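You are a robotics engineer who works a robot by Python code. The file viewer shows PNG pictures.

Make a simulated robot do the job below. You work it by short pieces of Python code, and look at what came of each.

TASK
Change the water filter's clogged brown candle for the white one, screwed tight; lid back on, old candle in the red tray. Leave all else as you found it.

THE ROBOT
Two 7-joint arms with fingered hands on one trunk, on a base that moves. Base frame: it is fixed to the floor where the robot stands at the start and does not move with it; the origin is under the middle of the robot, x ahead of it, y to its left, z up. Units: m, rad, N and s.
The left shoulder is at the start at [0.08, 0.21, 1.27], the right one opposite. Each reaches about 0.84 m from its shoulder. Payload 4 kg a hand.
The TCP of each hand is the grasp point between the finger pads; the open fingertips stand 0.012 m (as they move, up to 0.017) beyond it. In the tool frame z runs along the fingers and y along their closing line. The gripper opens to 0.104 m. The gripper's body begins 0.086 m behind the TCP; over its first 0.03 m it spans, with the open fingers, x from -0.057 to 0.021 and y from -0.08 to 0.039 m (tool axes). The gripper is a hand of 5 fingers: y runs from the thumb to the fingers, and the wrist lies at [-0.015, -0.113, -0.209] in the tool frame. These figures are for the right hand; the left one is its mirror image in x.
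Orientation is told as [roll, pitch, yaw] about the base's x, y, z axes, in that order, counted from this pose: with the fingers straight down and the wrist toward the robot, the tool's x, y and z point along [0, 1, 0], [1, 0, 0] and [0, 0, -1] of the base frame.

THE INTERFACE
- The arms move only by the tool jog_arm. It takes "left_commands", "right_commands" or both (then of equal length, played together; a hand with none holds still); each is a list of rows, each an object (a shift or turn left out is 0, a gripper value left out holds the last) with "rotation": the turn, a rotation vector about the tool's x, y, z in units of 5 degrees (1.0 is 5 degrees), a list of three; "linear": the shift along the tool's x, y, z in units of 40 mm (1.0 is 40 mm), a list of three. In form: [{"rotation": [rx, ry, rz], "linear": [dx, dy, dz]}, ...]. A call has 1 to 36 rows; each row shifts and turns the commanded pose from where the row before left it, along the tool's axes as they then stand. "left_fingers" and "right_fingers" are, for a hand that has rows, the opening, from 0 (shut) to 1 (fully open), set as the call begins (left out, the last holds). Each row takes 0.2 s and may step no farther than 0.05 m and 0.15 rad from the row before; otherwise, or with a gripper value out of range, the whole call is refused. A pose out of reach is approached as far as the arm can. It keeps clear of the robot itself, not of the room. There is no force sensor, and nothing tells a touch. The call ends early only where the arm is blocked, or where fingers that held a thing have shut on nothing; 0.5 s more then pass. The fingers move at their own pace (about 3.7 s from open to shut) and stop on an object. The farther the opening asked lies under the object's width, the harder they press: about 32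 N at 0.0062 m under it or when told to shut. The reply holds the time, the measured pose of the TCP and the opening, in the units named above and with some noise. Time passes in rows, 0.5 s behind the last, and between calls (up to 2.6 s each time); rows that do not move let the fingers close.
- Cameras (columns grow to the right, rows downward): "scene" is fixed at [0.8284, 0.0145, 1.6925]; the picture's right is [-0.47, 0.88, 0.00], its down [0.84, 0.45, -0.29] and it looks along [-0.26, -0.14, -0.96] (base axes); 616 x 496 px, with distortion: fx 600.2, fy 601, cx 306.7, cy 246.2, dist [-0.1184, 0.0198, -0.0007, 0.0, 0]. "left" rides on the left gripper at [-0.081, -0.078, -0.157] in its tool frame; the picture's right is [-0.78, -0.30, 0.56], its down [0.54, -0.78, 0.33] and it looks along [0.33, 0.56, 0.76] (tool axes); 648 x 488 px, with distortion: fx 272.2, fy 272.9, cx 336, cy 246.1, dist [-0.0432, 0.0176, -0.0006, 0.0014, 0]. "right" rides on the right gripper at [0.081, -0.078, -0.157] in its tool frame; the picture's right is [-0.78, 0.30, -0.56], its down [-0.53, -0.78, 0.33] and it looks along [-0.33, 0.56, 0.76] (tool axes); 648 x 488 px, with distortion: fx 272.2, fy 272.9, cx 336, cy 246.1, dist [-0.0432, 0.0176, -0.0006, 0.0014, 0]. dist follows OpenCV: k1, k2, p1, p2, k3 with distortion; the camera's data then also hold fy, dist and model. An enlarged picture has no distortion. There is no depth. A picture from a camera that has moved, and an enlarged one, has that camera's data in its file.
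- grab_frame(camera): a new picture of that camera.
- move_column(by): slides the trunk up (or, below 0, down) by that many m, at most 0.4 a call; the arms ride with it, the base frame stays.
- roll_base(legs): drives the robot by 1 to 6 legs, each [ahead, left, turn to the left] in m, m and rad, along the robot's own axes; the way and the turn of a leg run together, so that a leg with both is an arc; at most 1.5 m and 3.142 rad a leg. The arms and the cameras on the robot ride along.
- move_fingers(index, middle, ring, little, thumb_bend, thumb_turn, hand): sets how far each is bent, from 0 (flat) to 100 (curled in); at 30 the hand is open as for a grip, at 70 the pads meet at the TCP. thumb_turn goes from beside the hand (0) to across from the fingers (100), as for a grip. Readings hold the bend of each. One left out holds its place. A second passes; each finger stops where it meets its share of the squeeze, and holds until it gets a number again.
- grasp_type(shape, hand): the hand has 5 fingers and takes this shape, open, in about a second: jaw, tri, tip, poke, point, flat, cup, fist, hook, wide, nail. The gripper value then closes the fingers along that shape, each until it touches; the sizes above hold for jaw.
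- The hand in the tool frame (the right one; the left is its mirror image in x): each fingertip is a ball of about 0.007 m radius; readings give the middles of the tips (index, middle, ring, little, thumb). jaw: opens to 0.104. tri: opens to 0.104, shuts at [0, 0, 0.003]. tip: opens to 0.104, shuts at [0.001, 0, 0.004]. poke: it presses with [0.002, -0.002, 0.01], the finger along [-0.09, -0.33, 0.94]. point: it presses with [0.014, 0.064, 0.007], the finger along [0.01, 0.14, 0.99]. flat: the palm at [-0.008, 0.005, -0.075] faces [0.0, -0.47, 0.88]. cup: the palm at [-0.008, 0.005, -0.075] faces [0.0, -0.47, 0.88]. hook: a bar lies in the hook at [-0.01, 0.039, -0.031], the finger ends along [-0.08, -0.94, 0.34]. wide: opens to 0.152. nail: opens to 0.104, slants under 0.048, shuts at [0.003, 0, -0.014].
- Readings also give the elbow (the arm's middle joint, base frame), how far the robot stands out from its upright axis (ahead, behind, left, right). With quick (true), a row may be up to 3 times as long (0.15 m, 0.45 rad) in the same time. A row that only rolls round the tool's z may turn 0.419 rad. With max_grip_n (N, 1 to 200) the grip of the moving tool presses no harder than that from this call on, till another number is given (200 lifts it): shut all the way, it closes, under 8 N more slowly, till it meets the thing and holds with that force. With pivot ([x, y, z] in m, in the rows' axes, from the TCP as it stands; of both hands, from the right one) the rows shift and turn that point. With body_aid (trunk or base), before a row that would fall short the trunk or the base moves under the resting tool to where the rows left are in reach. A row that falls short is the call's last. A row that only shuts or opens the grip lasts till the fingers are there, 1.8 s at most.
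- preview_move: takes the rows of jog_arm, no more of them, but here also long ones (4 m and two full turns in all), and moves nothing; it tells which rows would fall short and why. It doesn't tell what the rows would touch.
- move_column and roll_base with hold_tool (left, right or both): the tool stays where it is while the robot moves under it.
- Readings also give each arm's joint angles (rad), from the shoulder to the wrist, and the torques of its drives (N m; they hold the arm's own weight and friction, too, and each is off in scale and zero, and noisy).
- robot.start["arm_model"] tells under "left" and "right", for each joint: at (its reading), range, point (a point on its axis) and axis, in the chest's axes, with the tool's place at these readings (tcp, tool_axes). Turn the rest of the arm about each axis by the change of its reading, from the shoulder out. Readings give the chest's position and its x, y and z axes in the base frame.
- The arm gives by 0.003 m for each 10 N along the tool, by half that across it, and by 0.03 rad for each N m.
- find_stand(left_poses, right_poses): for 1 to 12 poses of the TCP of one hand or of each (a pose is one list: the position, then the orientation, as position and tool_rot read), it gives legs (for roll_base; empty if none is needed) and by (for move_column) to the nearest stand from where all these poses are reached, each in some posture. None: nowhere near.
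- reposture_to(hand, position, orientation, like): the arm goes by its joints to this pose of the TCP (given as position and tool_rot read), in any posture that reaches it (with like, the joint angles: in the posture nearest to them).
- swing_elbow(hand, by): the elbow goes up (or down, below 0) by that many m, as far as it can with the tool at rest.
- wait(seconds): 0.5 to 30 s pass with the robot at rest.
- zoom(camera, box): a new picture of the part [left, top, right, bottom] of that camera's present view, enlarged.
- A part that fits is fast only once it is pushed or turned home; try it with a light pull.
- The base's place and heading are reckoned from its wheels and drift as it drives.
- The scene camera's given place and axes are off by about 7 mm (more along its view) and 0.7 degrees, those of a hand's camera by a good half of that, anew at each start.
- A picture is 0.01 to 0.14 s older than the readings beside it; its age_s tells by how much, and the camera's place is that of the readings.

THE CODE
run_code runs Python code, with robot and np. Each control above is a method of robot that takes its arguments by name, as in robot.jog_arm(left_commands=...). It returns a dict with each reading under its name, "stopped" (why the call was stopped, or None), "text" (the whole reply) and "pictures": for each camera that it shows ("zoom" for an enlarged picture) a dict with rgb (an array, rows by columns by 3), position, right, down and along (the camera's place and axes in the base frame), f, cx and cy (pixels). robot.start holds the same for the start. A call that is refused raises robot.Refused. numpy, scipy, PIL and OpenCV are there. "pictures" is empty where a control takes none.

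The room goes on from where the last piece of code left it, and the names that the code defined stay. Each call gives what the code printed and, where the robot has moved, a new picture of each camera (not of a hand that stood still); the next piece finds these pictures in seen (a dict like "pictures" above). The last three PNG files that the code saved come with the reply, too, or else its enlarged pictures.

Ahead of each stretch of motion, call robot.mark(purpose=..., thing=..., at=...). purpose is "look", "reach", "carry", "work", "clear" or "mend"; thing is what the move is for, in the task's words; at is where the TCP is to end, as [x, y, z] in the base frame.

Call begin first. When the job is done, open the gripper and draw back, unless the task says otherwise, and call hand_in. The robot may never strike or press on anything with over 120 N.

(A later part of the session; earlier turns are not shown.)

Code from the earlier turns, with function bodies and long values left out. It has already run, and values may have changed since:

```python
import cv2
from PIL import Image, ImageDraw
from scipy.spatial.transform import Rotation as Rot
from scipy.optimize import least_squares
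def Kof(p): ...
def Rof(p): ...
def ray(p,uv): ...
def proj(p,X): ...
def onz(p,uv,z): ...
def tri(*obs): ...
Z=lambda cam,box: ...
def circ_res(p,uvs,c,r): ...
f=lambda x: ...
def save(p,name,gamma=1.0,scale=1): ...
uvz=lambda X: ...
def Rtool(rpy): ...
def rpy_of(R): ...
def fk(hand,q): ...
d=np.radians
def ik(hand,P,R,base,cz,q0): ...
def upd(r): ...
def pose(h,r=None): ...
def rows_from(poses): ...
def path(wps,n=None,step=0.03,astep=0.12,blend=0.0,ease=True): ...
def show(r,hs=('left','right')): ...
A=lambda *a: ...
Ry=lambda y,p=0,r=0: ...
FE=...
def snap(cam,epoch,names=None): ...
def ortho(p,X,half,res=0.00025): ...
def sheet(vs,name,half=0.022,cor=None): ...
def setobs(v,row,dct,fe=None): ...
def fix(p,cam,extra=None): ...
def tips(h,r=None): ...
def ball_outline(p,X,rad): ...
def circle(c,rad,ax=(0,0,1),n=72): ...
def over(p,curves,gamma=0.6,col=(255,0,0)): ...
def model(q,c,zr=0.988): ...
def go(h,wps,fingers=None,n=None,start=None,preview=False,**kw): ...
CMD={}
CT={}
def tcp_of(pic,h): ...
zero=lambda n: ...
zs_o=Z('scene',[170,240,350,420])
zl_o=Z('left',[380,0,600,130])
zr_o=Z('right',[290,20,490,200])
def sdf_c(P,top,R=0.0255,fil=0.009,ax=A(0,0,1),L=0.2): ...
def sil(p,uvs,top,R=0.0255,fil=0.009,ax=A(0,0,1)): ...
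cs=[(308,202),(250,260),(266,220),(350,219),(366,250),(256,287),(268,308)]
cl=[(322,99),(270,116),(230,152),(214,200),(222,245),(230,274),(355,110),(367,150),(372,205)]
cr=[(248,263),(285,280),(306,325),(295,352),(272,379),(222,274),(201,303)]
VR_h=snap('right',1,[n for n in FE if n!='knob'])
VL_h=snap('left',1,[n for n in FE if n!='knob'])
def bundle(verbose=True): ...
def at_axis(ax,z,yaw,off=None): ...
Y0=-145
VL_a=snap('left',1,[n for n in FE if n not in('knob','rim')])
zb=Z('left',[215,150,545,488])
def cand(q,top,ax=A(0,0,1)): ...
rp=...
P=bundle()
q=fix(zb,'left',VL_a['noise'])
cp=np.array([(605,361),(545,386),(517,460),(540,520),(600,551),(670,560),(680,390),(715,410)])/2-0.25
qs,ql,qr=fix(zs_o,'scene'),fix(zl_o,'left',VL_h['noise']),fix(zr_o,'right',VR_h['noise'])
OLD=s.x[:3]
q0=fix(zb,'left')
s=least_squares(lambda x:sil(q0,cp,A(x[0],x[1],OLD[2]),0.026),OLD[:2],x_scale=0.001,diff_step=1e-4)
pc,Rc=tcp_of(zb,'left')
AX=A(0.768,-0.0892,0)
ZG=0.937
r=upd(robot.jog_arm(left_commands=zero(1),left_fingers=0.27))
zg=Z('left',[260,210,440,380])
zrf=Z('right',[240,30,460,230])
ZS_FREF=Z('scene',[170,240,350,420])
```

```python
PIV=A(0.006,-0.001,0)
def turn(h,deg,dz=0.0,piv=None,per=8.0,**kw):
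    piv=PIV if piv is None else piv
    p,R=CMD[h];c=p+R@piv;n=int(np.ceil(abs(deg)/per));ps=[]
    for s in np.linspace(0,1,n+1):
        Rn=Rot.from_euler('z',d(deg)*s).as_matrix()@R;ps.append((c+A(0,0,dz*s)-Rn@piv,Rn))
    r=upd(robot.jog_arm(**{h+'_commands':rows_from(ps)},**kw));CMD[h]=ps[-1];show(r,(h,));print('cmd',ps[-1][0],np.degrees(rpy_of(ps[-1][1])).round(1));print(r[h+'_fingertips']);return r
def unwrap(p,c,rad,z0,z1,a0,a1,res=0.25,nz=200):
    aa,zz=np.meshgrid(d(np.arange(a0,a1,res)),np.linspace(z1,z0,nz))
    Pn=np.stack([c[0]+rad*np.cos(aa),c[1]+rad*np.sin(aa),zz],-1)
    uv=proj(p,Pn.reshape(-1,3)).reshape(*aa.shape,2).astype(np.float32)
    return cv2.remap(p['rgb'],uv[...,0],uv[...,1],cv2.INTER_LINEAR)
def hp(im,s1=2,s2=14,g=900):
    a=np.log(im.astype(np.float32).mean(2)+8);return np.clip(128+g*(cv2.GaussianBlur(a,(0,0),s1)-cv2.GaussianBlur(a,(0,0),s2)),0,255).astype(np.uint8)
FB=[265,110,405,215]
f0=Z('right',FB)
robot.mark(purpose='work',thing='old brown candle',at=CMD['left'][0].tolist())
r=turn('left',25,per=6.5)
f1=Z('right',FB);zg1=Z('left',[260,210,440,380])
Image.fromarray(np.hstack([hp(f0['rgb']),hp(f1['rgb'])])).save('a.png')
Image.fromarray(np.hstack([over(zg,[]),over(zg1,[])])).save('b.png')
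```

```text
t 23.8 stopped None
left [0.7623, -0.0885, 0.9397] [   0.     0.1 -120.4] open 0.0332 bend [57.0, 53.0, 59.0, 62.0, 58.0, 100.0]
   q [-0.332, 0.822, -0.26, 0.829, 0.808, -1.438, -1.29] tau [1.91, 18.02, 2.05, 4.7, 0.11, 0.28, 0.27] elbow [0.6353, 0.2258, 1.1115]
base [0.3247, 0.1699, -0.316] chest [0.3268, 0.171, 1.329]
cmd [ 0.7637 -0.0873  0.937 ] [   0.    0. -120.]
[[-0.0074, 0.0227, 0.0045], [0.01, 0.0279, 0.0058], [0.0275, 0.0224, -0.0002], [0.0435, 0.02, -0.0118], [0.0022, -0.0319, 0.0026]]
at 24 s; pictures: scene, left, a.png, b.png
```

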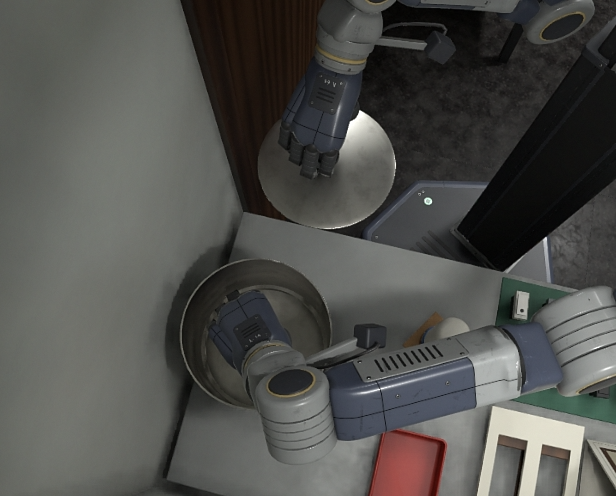

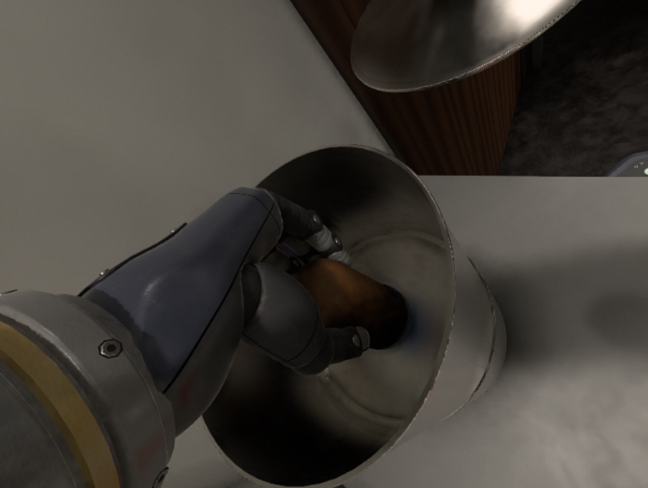

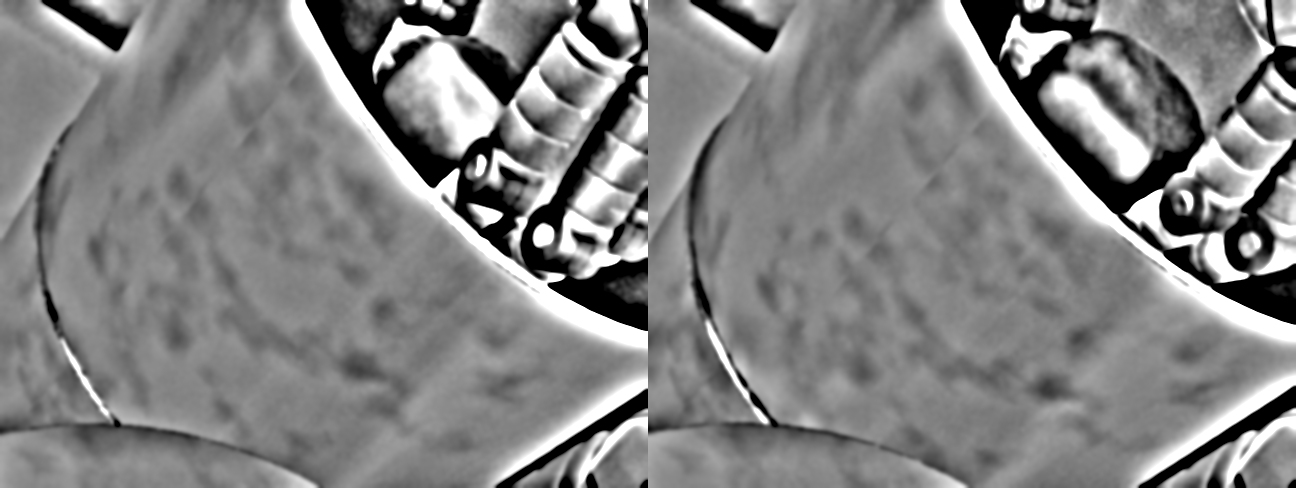

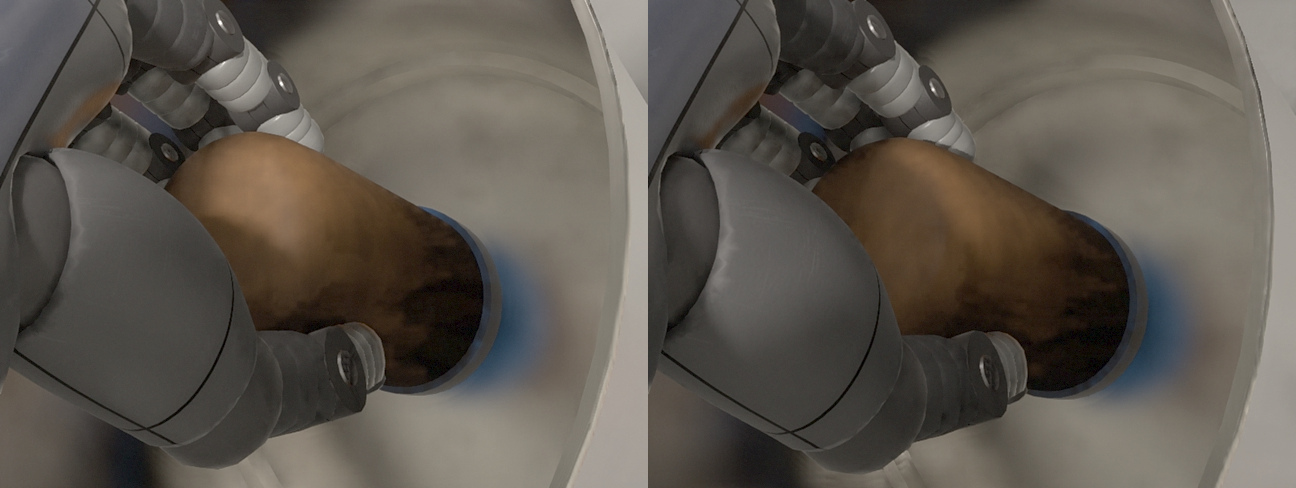

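```python
def shift(u0,u1,res,maxd,s1=2,s2=14):
    a=hp(u0,s1,s2).astype(np.float32);b=hp(u1,s1,s2).astype(np.float32);m=int(maxd/res)
    c=cv2.matchTemplate(b,a[8:-8,m:-m],cv2.TM_CCOEFF_NORMED);_,mx,_,loc=cv2.minMaxLoc(c);return (loc[0]-m)*res,loc[1]-8,round(mx,2)
u0=unwrap(fix(f0,'right'),AX,0.09,0.865,0.975,115,215);u1=unwrap(fix(f1,'right'),AX+A(0.001,-0.002,0),0.09,0.865,0.975,115,215)
print('upper',shift(u0,u1,0.25,28))
l0=unwrap(fix(f0,'right'),AX,0.089,0.73,0.84,115,215);l1=unwrap(fix(f1,'right'),AX+A(0.001,-0.002,0),0.089,0.73,0.84,115,215)
c0=unwrap(fix(zg,'left'),AX,0.026,0.868,0.95,20,190);c1=unwrap(fix(zg1,'left'),AX+A(0.001,-0.002,0),0.026,0.868,0.95,20,190)
print('candle',shift(c0[:,60:-60],c1[:,60:-60],0.25,32,3,25))
Image.fromarray(np.vstack([np.hstack([hp(u0),hp(l0),hp(c0,2,25,400)]),np.hstack([hp(u1),hp(l1),hp(c1,2,25,400)])])).save('a.png')
zs1=Z('scene',[170,240,350,420]);Image.fromarray(np.hstack([over(zs_o,[]),over(zs1,[])])).save('b.png')
zz=Z('left',[300,100,540,300]);save(zz,'c.png',0.6)
```

```text
upper (0.25, -2, 0.37)
candle (-8.0, 1, 0.43)
at 24 s; pictures: a.png, b.png, c.png
```

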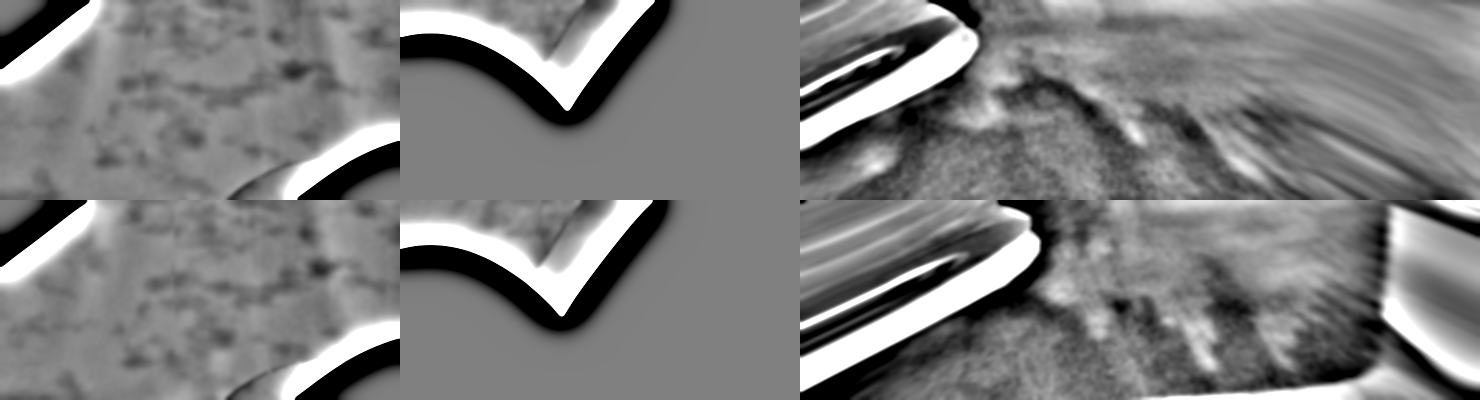

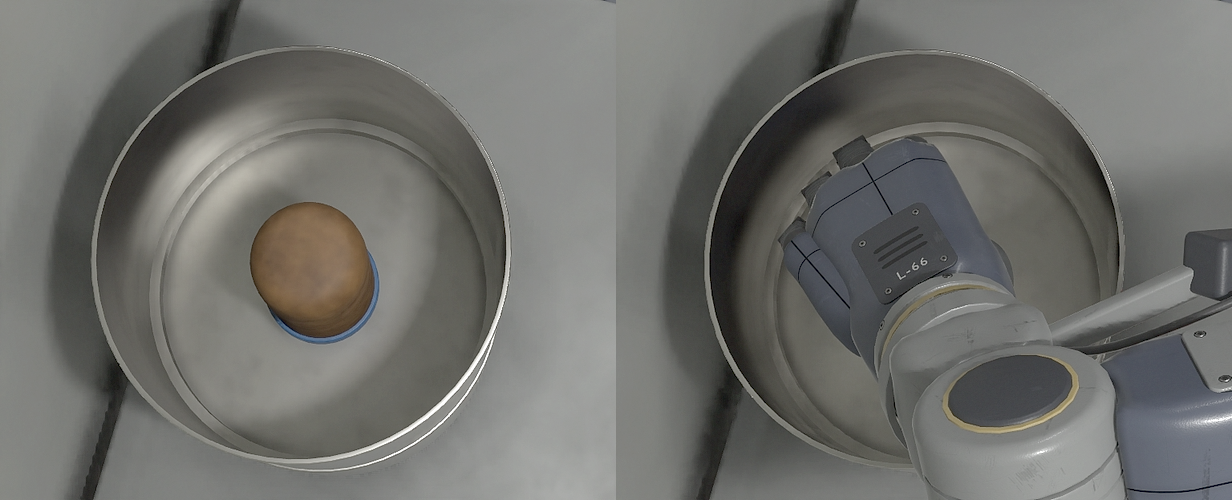

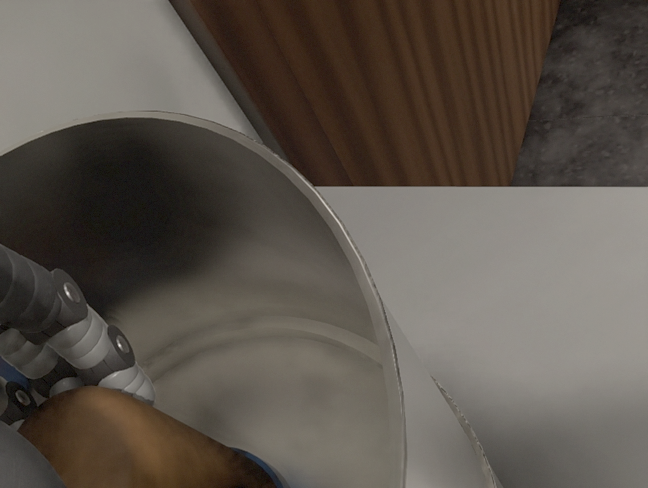

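```python
def rim_fit(z,cam='scene',c0=None,zr=None):
    """centre of the filter rim by matching radial profiles with the reference picture"""
    zr=FE['rim'][2];q=fix(z,cam);q0=fix(zs_o,'scene');c=FE['rim']
    an=d(np.arange(0,360,3.));rr_=np.arange(0.0755,0.1055,0.0001)
    def prof(q):
        Pn=np.stack([c[0]+np.outer(np.cos(an),rr_),c[1]+np.outer(np.sin(an),rr_),np.full((len(an),len(rr_)),zr)],-1)
        uv=proj(q,Pn.reshape(-1,3)).reshape(len(an),len(rr_),2).astype(np.float32)
        im=cv2.remap(cv2.GaussianBlur(q['rgb'].astype(np.float32).mean(2),(0,0),1.0),uv[...,0],uv[...,1],cv2.INTER_LINEAR);return np.gradient(np.log(im+15),axis=1).astype(np.float32)
    a,b=prof(q0),prof(q);o=[]
    for i in range(len(an)):
        m=cv2.matchTemplate(b[i:i+1],a[i:i+1,105:180],cv2.TM_CCORR_NORMED)[0]
        if m.max()>0.85:o.append((an[i],(m.argmax()-105)*0.0001))
    o=np.array(o);s=least_squares(lambda x:(x[0]*np.cos(o[:,0])+x[1]*np.sin(o[:,0])-o[:,1])/0.0003,[0,0],loss='cauchy',x_scale=0.001)
    return c+A(*s.x,0),int((np.abs(s.fun)<2).sum())
UREF=hp(unwrap(fix(f0,'right'),FE['rim'],0.09,0.865,0.975,110,230))
def body_angle(f,c):
    u=hp(unwrap(fix(f,'right'),c,0.09,0.865,0.975,110,230));out=[]
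    for (r0,r1,c0,c1) in((30,175,135,260),(15,120,230,345)):
        m=cv2.matchTemplate(u[max(0,r0-14):r1+14],UREF[r0:r1,c0:c1],cv2.TM_CCOEFF_NORMED);_,mx,_,loc=cv2.minMaxLoc(m);out.append(((loc[0]-c0)*0.25,round(mx,2)))
    return out
def check():
    global zs_now,f_now
    zs_now=Z('scene',[170,240,350,420]);c,n=rim_fit(zs_now);f_now=Z('right',FB);print('rim',c,n,'body',body_angle(f_now,c));return c
print(rim_fit(ZS_FREF));check()
r=turn('left',20,per=6.7)
check();zg2=Z('left',[260,210,440,380])
Image.fromarray(np.hstack([over(zg1,[]),over(zg2,[])])).save('b.png')
```

```text
(array([ 0.7682, -0.0895,  0.9871]), 77)
rim [ 0.7704 -0.0897  0.9871] 86 body [(8.5, 0.9), (8.0, 0.54)]
t 24.9 stopped None
left [0.7633, -0.0887, 0.9393] [  0.3  -0.5 -99.9] open 0.0339 bend [56.0, 54.0, 60.0, 62.0, 55.0, 99.0]
   q [-0.335, 0.675, -0.241, 1.063, 0.658, -1.302, -0.918] tau [1.54, 13.68, 1.72, 4.15, -0.05, -0.43, 0.14] elbow [0.6056, 0.2467, 1.0811]
base [0.3248, 0.1699, -0.314] chest [0.3263, 0.1692, 1.3295]
cmd [ 0.7633 -0.0894  0.937 ] [   0.    0. -100.]
[[-0.0067, 0.0235, 0.004], [0.0106, 0.028, 0.0055], [0.0283, 0.0212, -0.0006], [0.0435, 0.02, -0.0118], [-0.0024, -0.0303, 0.0032]]
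rim [ 0.77   -0.0884  0.9871] 89 body [(8.25, 0.93), (7.75, 0.55)]
at 25 s; pictures: scene, left, b.png
```

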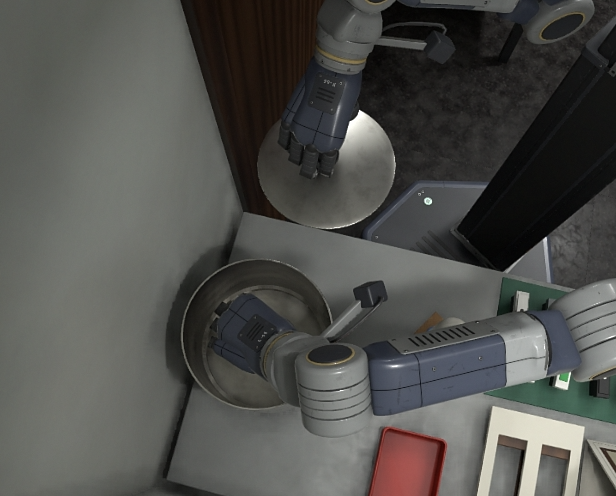

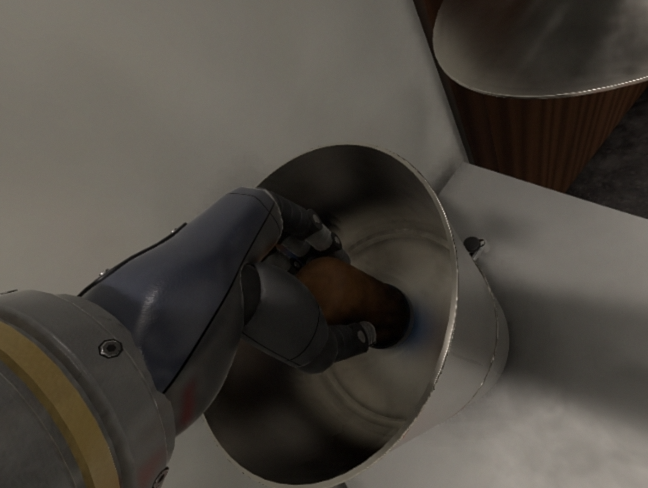

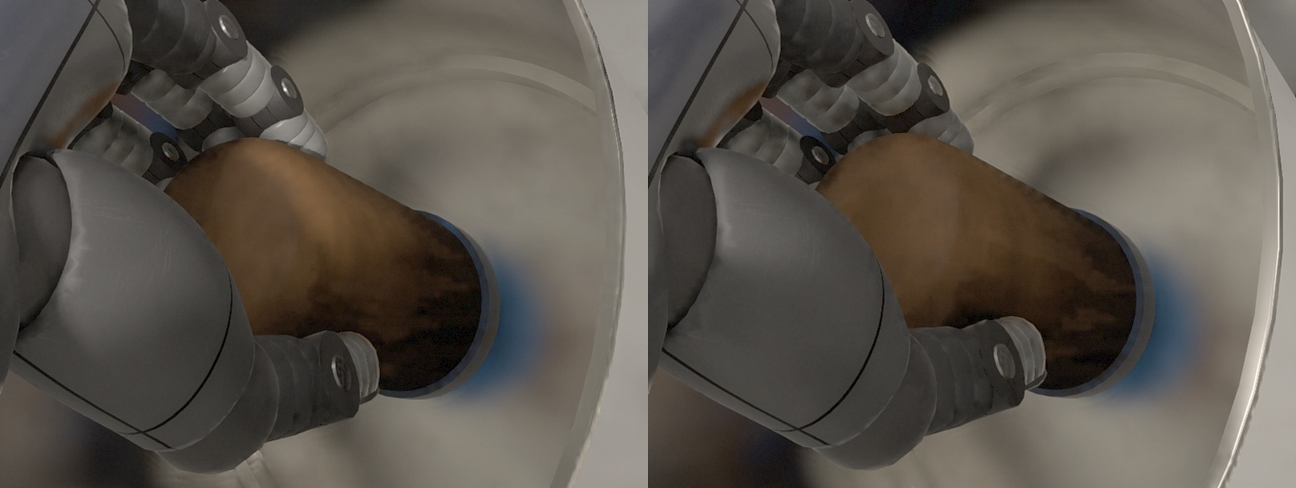

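```python
r=turn('left',102,dz=0.001,per=8.0)
check();zg3=Z('left',[260,210,440,380])
Image.fromarray(np.hstack([over(zg2,[]),over(zg3,[])])).save('b.png')
```

```text
t 28.0 stopped None
left [0.7714, -0.0949, 0.9418] [-0.2 -0.4  2.1] open 0.0336 bend [56.0, 53.0, 59.0, 62.0, 55.0, 100.0]
   q [-0.763, 0.693, -0.159, 1.031, -0.515, -1.491, 1.227] tau [-0.49, 15.59, 0.85, 4.97, -0.3, -0.4, 0.05] elbow [0.5536, 0.1945, 1.0843]
base [0.3248, 0.1699, -0.314] chest [0.3277, 0.1699, 1.3303]
cmd [ 0.7706 -0.0954  0.938 ] [0. 0. 2.]
[[-0.0067, 0.0235, 0.004], [0.0106, 0.028, 0.0055], [0.028, 0.0218, -0.0005], [0.0435, 0.02, -0.0118], [-0.0002, -0.0302, 0.0026]]
rim [ 0.7691 -0.0863  0.9871] 95 body [(9.25, 0.7), (9.0, 0.55)]
at 28 s; pictures: scene, left, b.png
```

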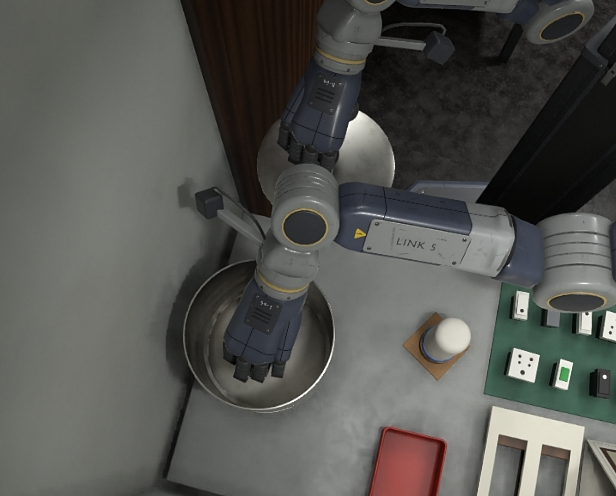

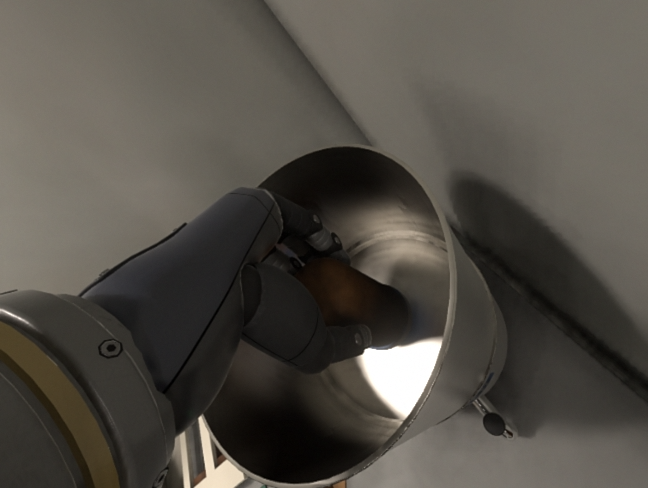

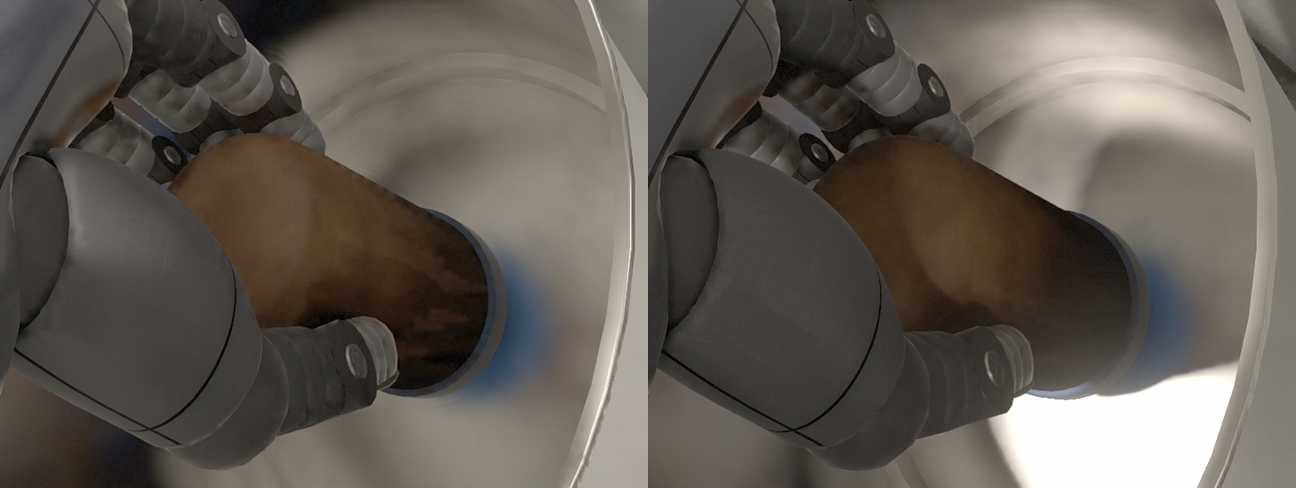

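```python
PIV=A(0.0073,-0.0008,0)
CMD['left']=(CMD['left'][0]+A(0.0003,0.0012,0.003),CMD['left'][1])  # bookkeeping: match the readings
def spin(deg,fingers=None,per=16.0,h='left'):
    n=int(np.ceil(abs(deg)/per))+1;wt=np.ones(n);wt[0]=wt[-1]=0.5;wt*=deg/wt.sum()
    rows=(zero(1) if fingers is not None else [])+[{'rotation':[0,0,float(-x/5)]} for x in wt]
    kw={} if fingers is None else {h+'_fingers':fingers}
    r=upd(robot.jog_arm(**{h+'_commands':rows},pivot=PIV.tolist(),**kw))
    p,R=CMD[h];Rn=R@Rot.from_euler('z',-d(deg)).as_matrix();CMD[h]=(p+R@PIV-Rn@PIV,Rn)
    show(r,(h,));print('cmd',CMD[h][0],np.degrees(rpy_of(Rn)).round(1));print(r[h+'_fingertips']);return r
robot.mark(purpose='work',thing='old brown candle',at=at_axis(AX,0.941,-145,PIV)[0].tolist())
r=upd(robot.jog_arm(left_commands=zero(1),left_fingers=0.65));show(r,('left',));c=check()
if r['left_opening']>0.062:
    r=spin(-147);c=check();print('hand axis',CMD['left'][0]+CMD['left'][1]@PIV)
zg4=Z('left',[260,210,440,380]);save(zg4,'a.png',0.6)
```

```text
t 29.5 stopped None
left [0.7694, -0.0942, 0.9389] [ 0.2 -0.4  2.1] open 0.0677 bend [44.0, 44.0, 44.0, 45.0, 44.0, 99.0]
   q [-0.764, 0.695, -0.159, 1.026, -0.513, -1.494, 1.225] tau [0.6, 18.19, 0.93, 5.45, -0.71, 0.54, 0.12] elbow [0.5508, 0.1946, 1.0887]
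base [0.3247, 0.1699, -0.314] chest [0.3274, 0.1704, 1.3304]
rim [ 0.769  -0.0862  0.9871] 97 body [(9.25, 0.68), (9.0, 0.54)]
t 32.1 stopped None
left [0.7627, -0.0826, 0.9394] [   0.1   -0.1 -145. ] open 0.0676 bend [44.0, 44.0, 44.0, 44.0, 44.0, 99.0]
   q [-0.37, 1.031, -0.309, 0.463, 0.906, -1.576, -1.744] tau [0.34, 21.04, 1.99, 4.87, 0.76, -0.05, 0.09] elbow [0.6603, 0.1971, 1.1577]
base [0.3247, 0.1699, -0.314] chest [0.328, 0.1693, 1.3306]
cmd [ 0.765  -0.0814  0.941 ] [   0.    0. -145.]
[[-0.0053, 0.0408, 0.0041], [0.011, 0.0407, 0.0038], [0.0268, 0.0424, 0.0006], [0.0437, 0.0441, -0.0133], [0.0004, -0.0419, 0.0033]]
rim [ 0.7691 -0.0862  0.9871] 76 body [(9.5, 0.92), (9.0, 0.54)]
hand axis [ 0.7698 -0.0869  0.941 ]
at 32 s; pictures: scene, left, a.png
```

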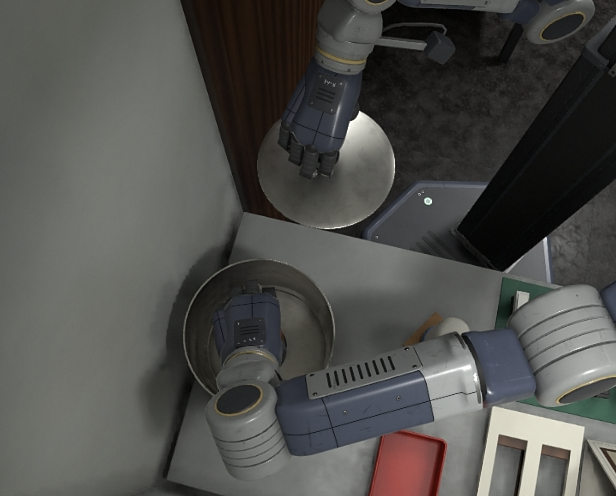

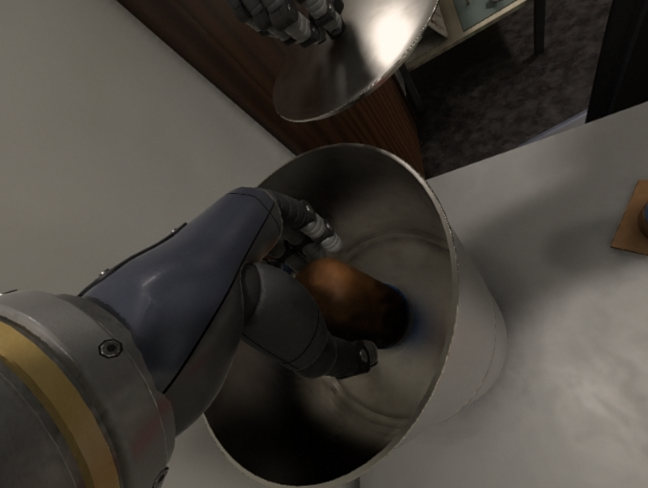

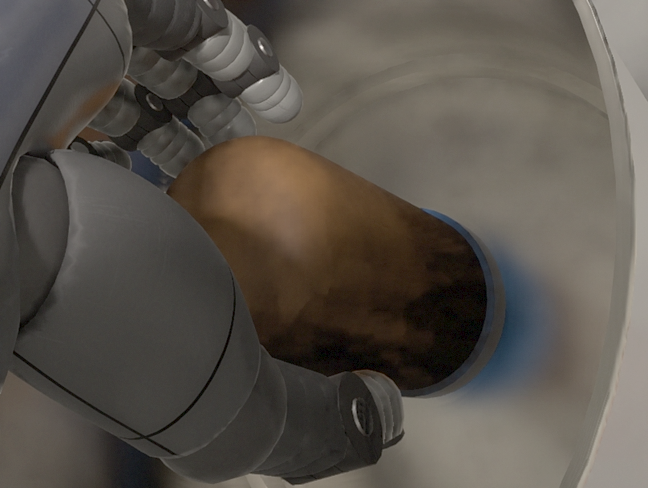

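```python
def spin(deg,fingers=None,per=16.0,dz=0.0,h='left'):
    n=int(np.ceil(abs(deg)/per))+1;wt=np.ones(n);wt[0]=wt[-1]=0.5;wt/=wt.sum()
    rows=(zero(1) if fingers is not None else [])+[{'rotation':[0,0,float(-x*deg/5)],'linear':[0,0,float(-x*dz/0.04)]} for x in wt]
    kw={} if fingers is None else {h+'_fingers':fingers}
    r=upd(robot.jog_arm(**{h+'_commands':rows},pivot=PIV.tolist(),**kw))
    p,R=CMD[h];Rn=R@Rot.from_euler('z',-d(deg)).as_matrix();CMD[h]=(p+R@PIV-Rn@PIV-R[:,2]*dz,Rn)
    show(r,(h,));print('cmd',CMD[h][0],np.degrees(rpy_of(Rn)).round(1));print(r[h+'_fingertips']);return r
robot.mark(purpose='work',thing='old brown candle',at=at_axis(c,0.941,2,PIV)[0].tolist())
r=upd(robot.jog_arm(left_commands=zero(1),left_fingers=0.27));show(r,('left',));print(r['left_fingertips'])
zg5=Z('left',[260,210,440,380])
r=spin(147,per=8.4,dz=0.001);c=check()
zg6=Z('left',[260,210,440,380]);zc=Z('left',[345,270,453,354])
Image.fromarray(np.hstack([over(zg5,[]),over(zg6,[])])).save('b.png');save(zc,'a.png',0.6)
```

```text
t 33.4 stopped None
left [0.7646, -0.0809, 0.9393] [   0.2    0.1 -144.8] open 0.0368 bend [55.0, 52.0, 57.0, 59.0, 55.0, 100.0]
   q [-0.37, 1.033, -0.309, 0.457, 0.904, -1.573, -1.742] tau [-0.6, 20.46, 2.07, 5.55, 1.15, -0.1, 0.23] elbow [0.6603, 0.1971, 1.1577]
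base [0.3248, 0.1699, -0.314] chest [0.3268, 0.1698, 1.3294]
[[-0.0058, 0.0261, 0.0032], [0.0116, 0.0303, 0.0038], [0.0271, 0.0248, 0.0011], [0.0429, 0.0239, -0.0127], [-0.0008, -0.029, 0.0027]]
t 37.6 stopped None
left [0.7701, -0.0955, 0.9408] [-0.2  0.   1.8] open 0.0356 bend [55.0, 52.0, 57.0, 59.0, 55.0, 100.0]
   q [-0.756, 0.693, -0.169, 1.037, -0.499, -1.496, 1.225] tau [0.65, 19.83, 1.05, 6.37, -1.04, 0.09, 0.14] elbow [0.5541, 0.194, 1.0854]
base [0.3248, 0.1699, -0.314] chest [0.3261, 0.1701, 1.3299]
cmd [ 0.7709 -0.0942  0.942 ] [0. 0. 2.]
[[-0.0064, 0.0262, 0.005], [0.0116, 0.0303, 0.0038], [0.0287, 0.0241, 0.0013], [0.0429, 0.0239, -0.0127], [0.0007, -0.0292, 0.0036]]
rim [ 0.7693 -0.086   0.9871] 96 body [(9.75, 0.66), (9.25, 0.52)]
at 38 s; pictures: scene, left, b.png, a.png
```

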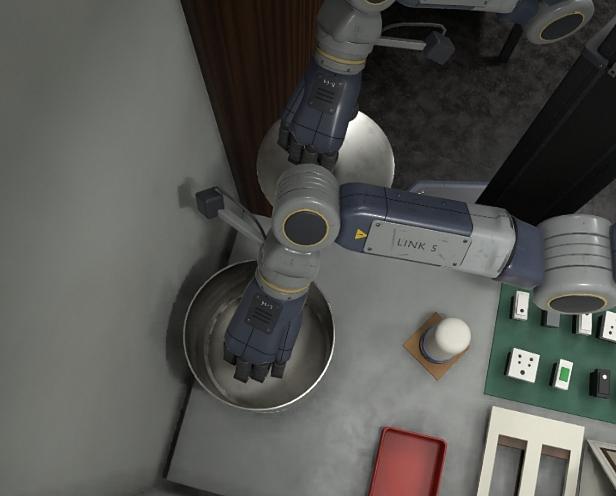

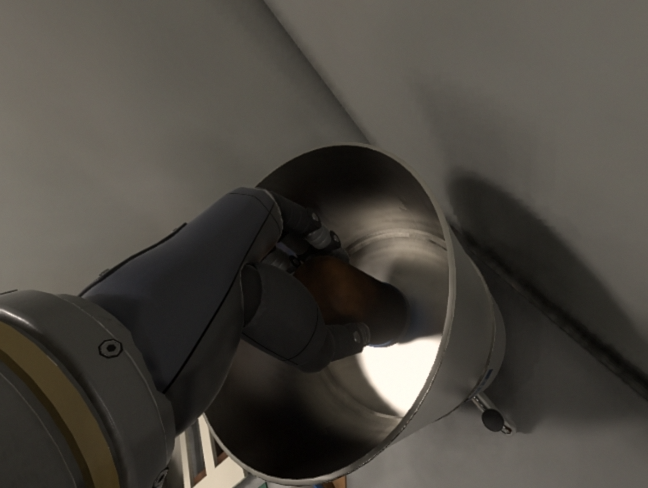

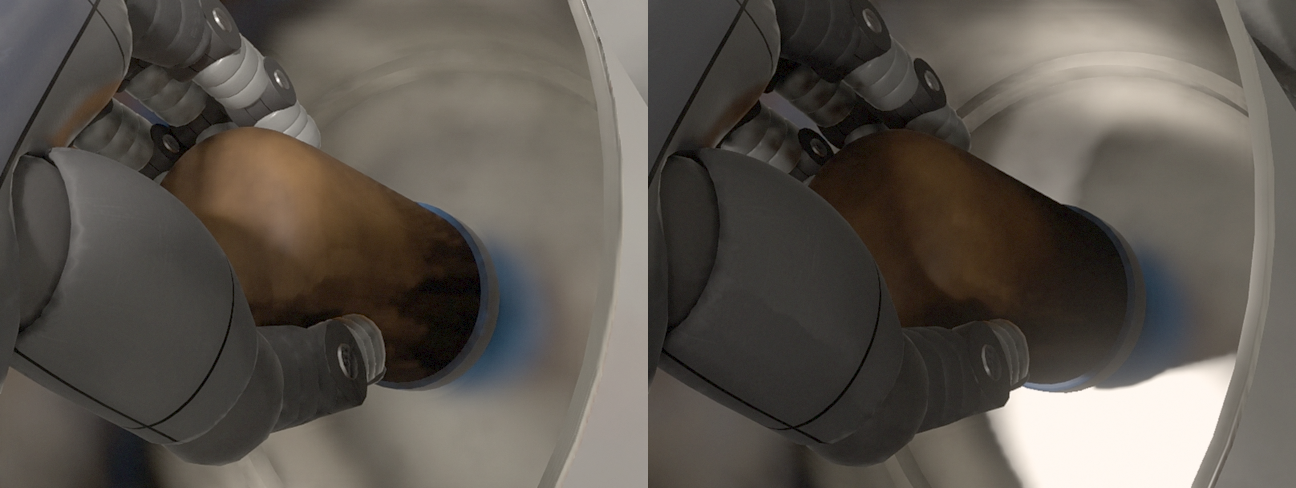

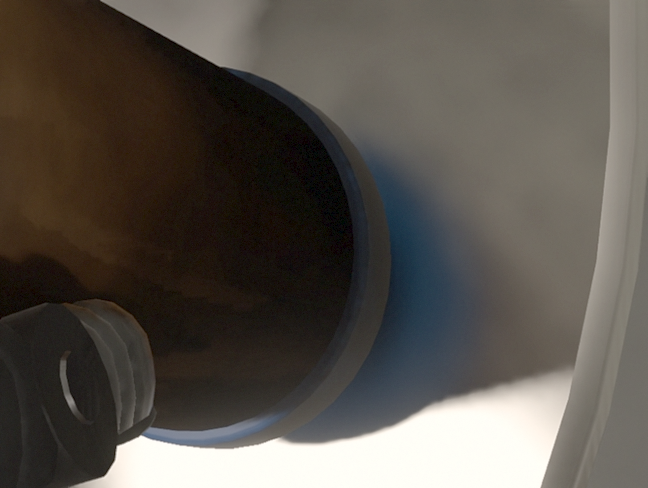

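```python
def nudge(h,dv,n=2,**kw):
    p,R=CMD[h];r=go(h,[(p+A(*dv),R)],start=CMD[h],n=n,**kw);print(r[h+'_fingertips']);return r
def dimg(a,b,g=0.6):
    x=over(a,[],g).mean(2);y=over(b,[],g).mean(2);return np.stack([x,y,y],-1).astype(np.uint8)
BL=[380,250,560,450]
a0=Z('left',BL);b0=Z('right',[240,30,460,230])
r=nudge('left',(0,0,0.004))
a1=Z('left',BL);b1=Z('right',[240,30,460,230]);check()
Image.fromarray(np.hstack([dimg(a0,a1),dimg(b0,b1)])).save('a.png')
```

```text
t 38.4 stopped None
left [0.7704, -0.0941, 0.9427] [-0.1  0.1  1.8] open 0.0356 bend [56.0, 52.0, 57.0, 59.0, 55.0, 100.0]
   q [-0.754, 0.693, -0.168, 1.042, -0.499, -1.503, 1.218] tau [0.56, 23.74, 0.71, 8.1, -1.42, 1.0, 0.18] elbow [0.5543, 0.1956, 1.0877]
base [0.3247, 0.1699, -0.314] chest [0.3262, 0.1705, 1.3298]
[[-0.0064, 0.0262, 0.005], [0.0116, 0.0303, 0.0038], [0.0287, 0.0241, 0.0013], [0.0429, 0.0239, -0.0127], [0.0007, -0.0292, 0.0036]]
rim [ 0.7689 -0.0845  0.9871] 94 body [(10.5, 0.67), (9.75, 0.51)]
at 38 s; pictures: scene, a.png
```

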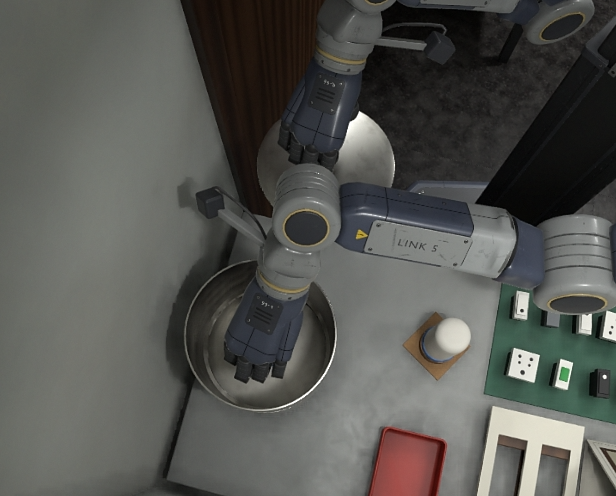

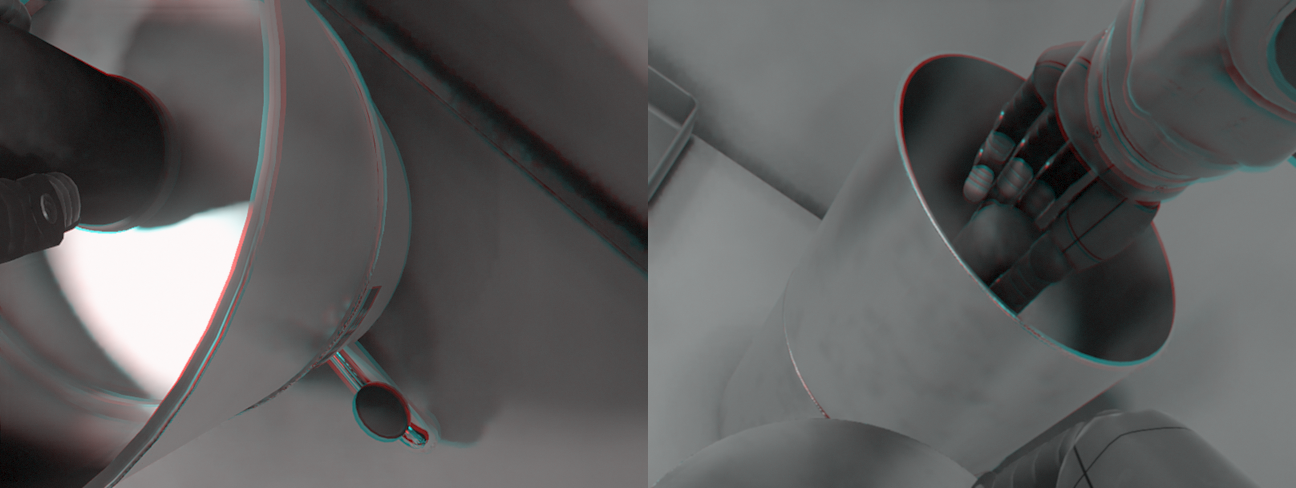

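```python
robot.mark(purpose='work',thing='old brown candle',at=at_axis(c,0.941,-145,PIV)[0].tolist())
r=nudge('left',(0,0,-0.004),n=1)
r=upd(robot.jog_arm(left_commands=zero(1),left_fingers=0.65));show(r,('left',));c=check()
if r['left_opening']>0.062:
    r=spin(-147);c=check();print('hand axis',CMD['left'][0]+CMD['left'][1]@PIV)
zg7=Z('left',[260,210,440,380]);Image.fromarray(dimg(zg4,zg7)).save('a.png')
```

```text
t 38.9 stopped None
left [0.7691, -0.0947, 0.9405] [-0.3  0.   1.8] open 0.0353 bend [55.0, 52.0, 57.0, 59.0, 55.0, 100.0]
   q [-0.754, 0.691, -0.169, 1.038, -0.499, -1.496, 1.223] tau [0.6, 21.89, 0.75, 7.28, -1.19, 0.73, 0.1] elbow [0.551, 0.1944, 1.0849]
base [0.3247, 0.1699, -0.314] chest [0.3261, 0.1703, 1.3299]
[[-0.0064, 0.0262, 0.005], [0.0117, 0.03, 0.0037], [0.0287, 0.0241, 0.0013], [0.0429, 0.0239, -0.0127], [0.0003, -0.0284, 0.0028]]
t 40.4 stopped None
left [0.7698, -0.0936, 0.9431] [-0.2  0.   1.8] open 0.067 bend [44.0, 44.0, 44.0, 44.0, 45.0, 99.0]
   q [-0.754, 0.693, -0.169, 1.04, -0.499, -1.499, 1.22] tau [0.61, 17.2, 0.96, 5.41, -0.72, 0.57, 0.09] elbow [0.5543, 0.1936, 1.0872]
base [0.3247, 0.1699, -0.314] chest [0.3271, 0.1703, 1.3303]
rim [ 0.7694 -0.086   0.9871] 96 body [(10.0, 0.66), (9.75, 0.52)]
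t 43.1 stopped None
left [0.7636, -0.082, 0.9424] [  -0.1   -0.1 -145. ] open 0.0671 bend [44.0, 44.0, 44.0, 44.0, 45.0, 99.0]
   q [-0.37, 1.037, -0.319, 0.463, 0.913, -1.578, -1.735] tau [0.93, 20.41, 2.15, 5.35, 0.69, 0.0, 0.17] elbow [0.6618, 0.1937, 1.1598]
base [0.3247, 0.1699, -0.314] chest [0.3274, 0.1708, 1.3307]
cmd [ 0.765  -0.0814  0.942 ] [   0.    0. -145.]
[[-0.0066, 0.0408, 0.0038], [0.011, 0.041, 0.0045], [0.0282, 0.0425, -0.0002], [0.0434, 0.0439, -0.0133], [0.0004, -0.0425, 0.0032]]
rim [ 0.7695 -0.0859  0.9871] 74 body [(10.0, 0.92), (9.5, 0.52)]
hand axis [ 0.7698 -0.0869  0.942 ]
at 43 s; pictures: scene, left, a.png
```

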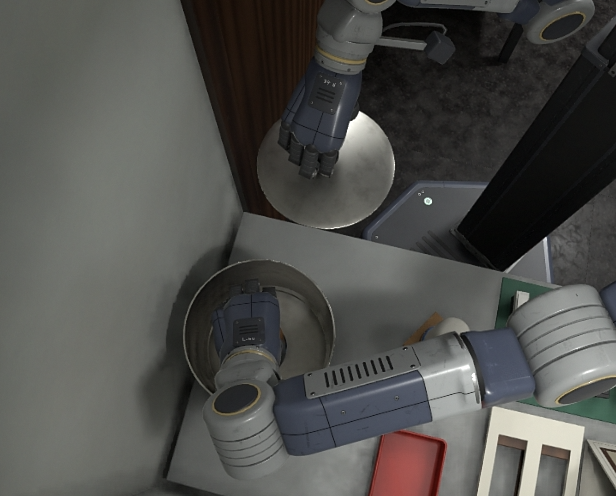

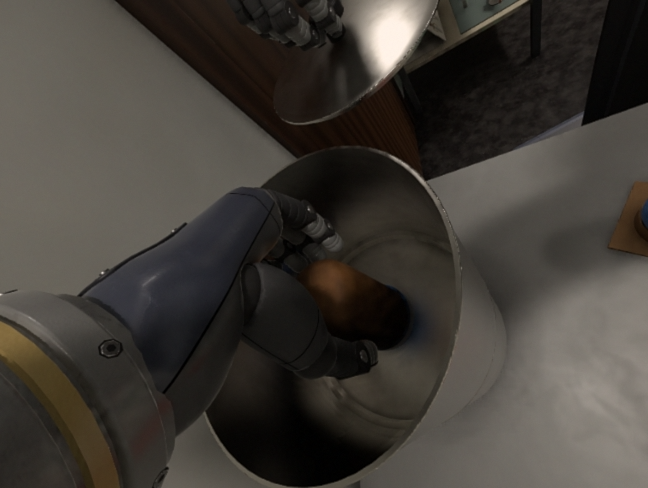

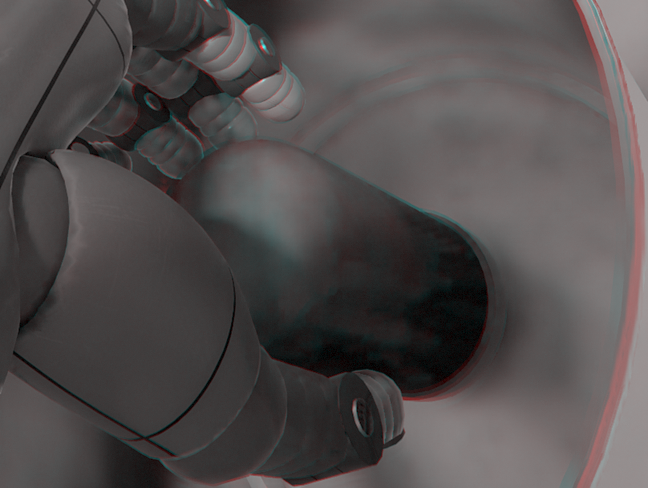

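```python
robot.mark(purpose='work',thing='old brown candle',at=at_axis(c,0.944,2,PIV)[0].tolist())
r=upd(robot.jog_arm(left_commands=zero(1),left_fingers=0.27));show(r,('left',));print(r['left_fingertips'])
zg8=Z('left',[260,210,440,380])
r=spin(147,per=10,dz=0.002);c=check()
zg9=Z('left',[260,210,440,380]);zc2=Z('left',[345,270,453,354])
Image.fromarray(np.hstack([over(zg8,[]),over(zg9,[])])).save('b.png');Image.fromarray(np.hstack([over(zc,[]),over(zc2,[])])).save('a.png')
```

```text
t 44.4 stopped None
left [0.7641, -0.0809, 0.941] [  -0.2    0.1 -144.7] open 0.0376 bend [56.0, 52.0, 57.0, 59.0, 55.0, 100.0]
   q [-0.368, 1.033, -0.319, 0.466, 0.911, -1.578, -1.731] tau [-0.81, 20.66, 2.25, 4.69, 1.27, -0.05, 0.12] elbow [0.6634, 0.1978, 1.1606]
base [0.3248, 0.1699, -0.314] chest [0.3277, 0.1713, 1.3307]
[[-0.006, 0.0262, 0.0043], [0.0116, 0.0298, 0.0043], [0.0275, 0.0234, 0.0011], [0.0436, 0.0234, -0.0119], [-0.0006, -0.0282, 0.003]]
t 48.1 stopped None
left [0.7693, -0.0956, 0.9421] [-0.1 -0.1  1.9] open 0.0359 bend [56.0, 52.0, 58.0, 59.0, 55.0, 100.0]
   q [-0.75, 0.698, -0.18, 1.033, -0.492, -1.504, 1.227] tau [-0.37, 17.57, 0.79, 5.7, -0.65, 0.18, 0.14] elbow [0.5538, 0.1952, 1.0898]
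base [0.3248, 0.1699, -0.314] chest [0.3273, 0.1707, 1.3307]
cmd [ 0.7709 -0.0942  0.944 ] [0. 0. 2.]
[[-0.0076, 0.0256, 0.0049], [0.011, 0.0297, 0.0043], [0.0278, 0.0236, 0.0002], [0.0436, 0.0234, -0.0119], [-0.0001, -0.0296, 0.0034]]
rim [ 0.7688 -0.0862  0.9871] 98 body [(10.25, 0.63), (9.75, 0.5)]
at 48 s; pictures: scene, left, b.png, a.png
```

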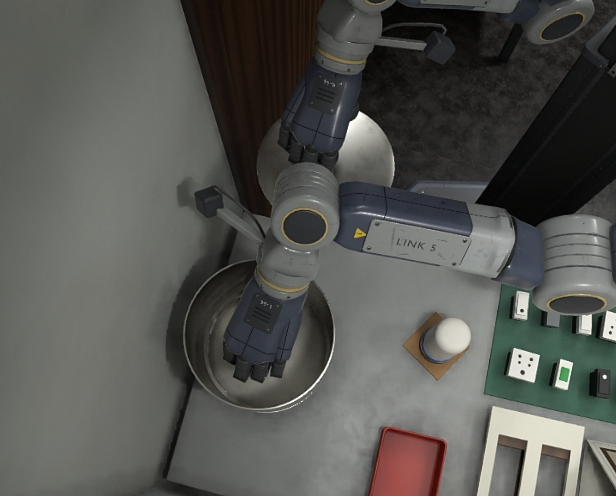

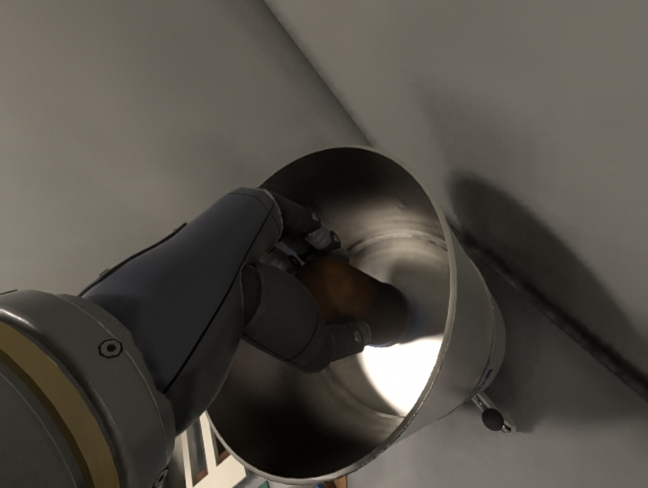

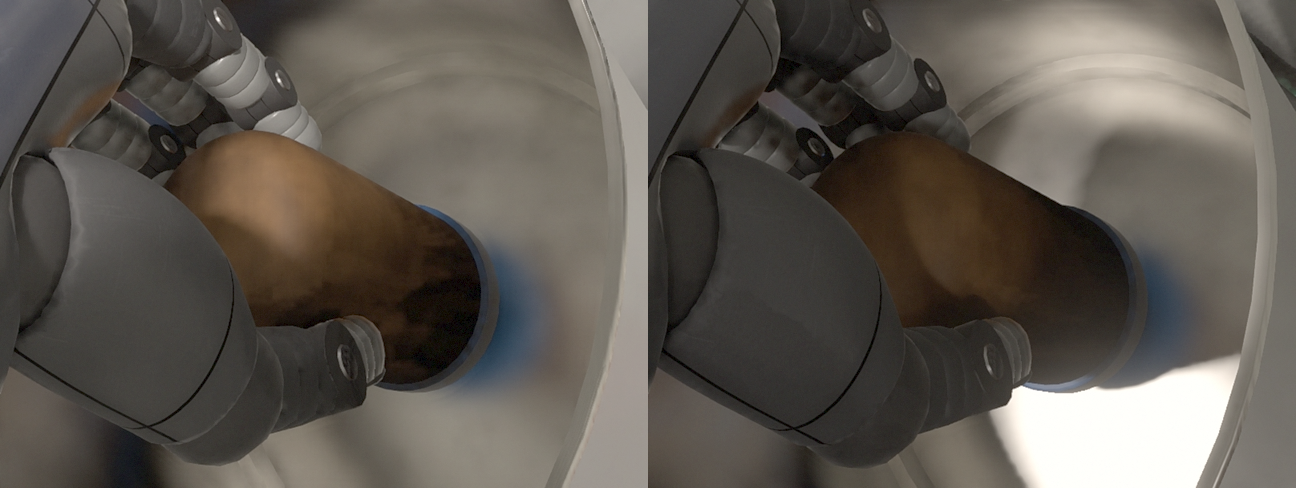

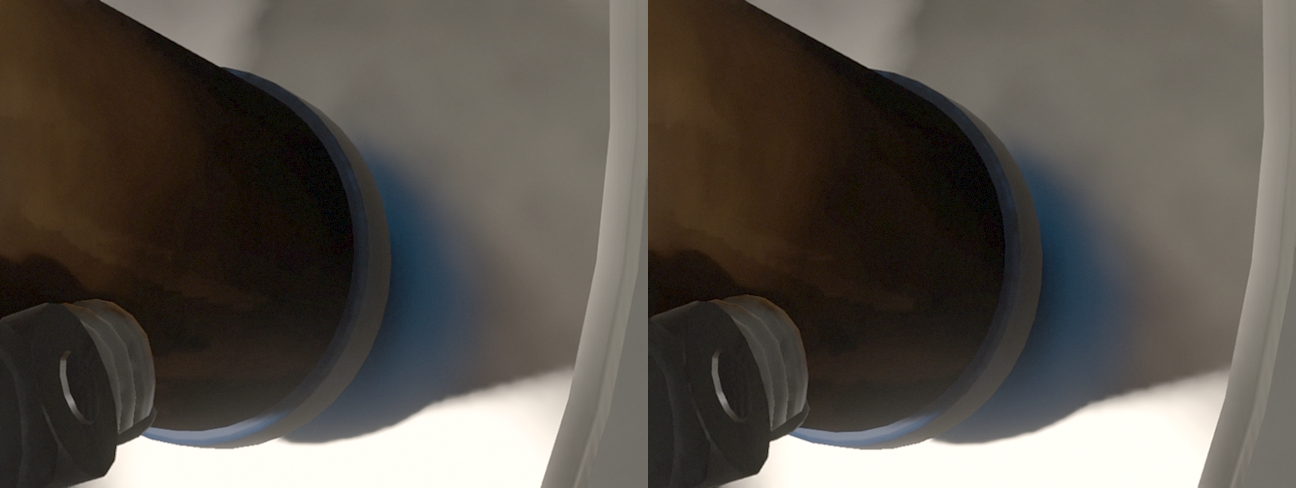

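```python
a0=Z('left',BL);b0=Z('right',[240,30,460,230])
r=nudge('left',(0,0,0.004))
a1=Z('left',BL);b1=Z('right',[240,30,460,230]);check()
Image.fromarray(np.hstack([dimg(a0,a1),dimg(b0,b1)])).save('a.png')
```

```text
t 48.7 stopped None
left [0.77, -0.0951, 0.9432] [0.2 0.2 2. ] open 0.0362 bend [56.0, 52.0, 57.0, 59.0, 55.0, 100.0]
   q [-0.752, 0.698, -0.182, 1.04, -0.492, -1.513, 1.223] tau [-0.28, 21.06, 0.57, 8.08, -1.09, 0.44, 0.06] elbow [0.5557, 0.192, 1.0876]
base [0.3248, 0.1699, -0.314] chest [0.3273, 0.1695, 1.3298]
[[-0.0076, 0.0256, 0.0049], [0.011, 0.0297, 0.0043], [0.0278, 0.0236, 0.0002], [0.0436, 0.0234, -0.0119], [-0.0001, -0.0296, 0.0034]]
rim [ 0.7683 -0.0861  0.9871] 99 body [(9.5, 0.6), (9.25, 0.51)]
at 49 s; pictures: scene, a.png
```

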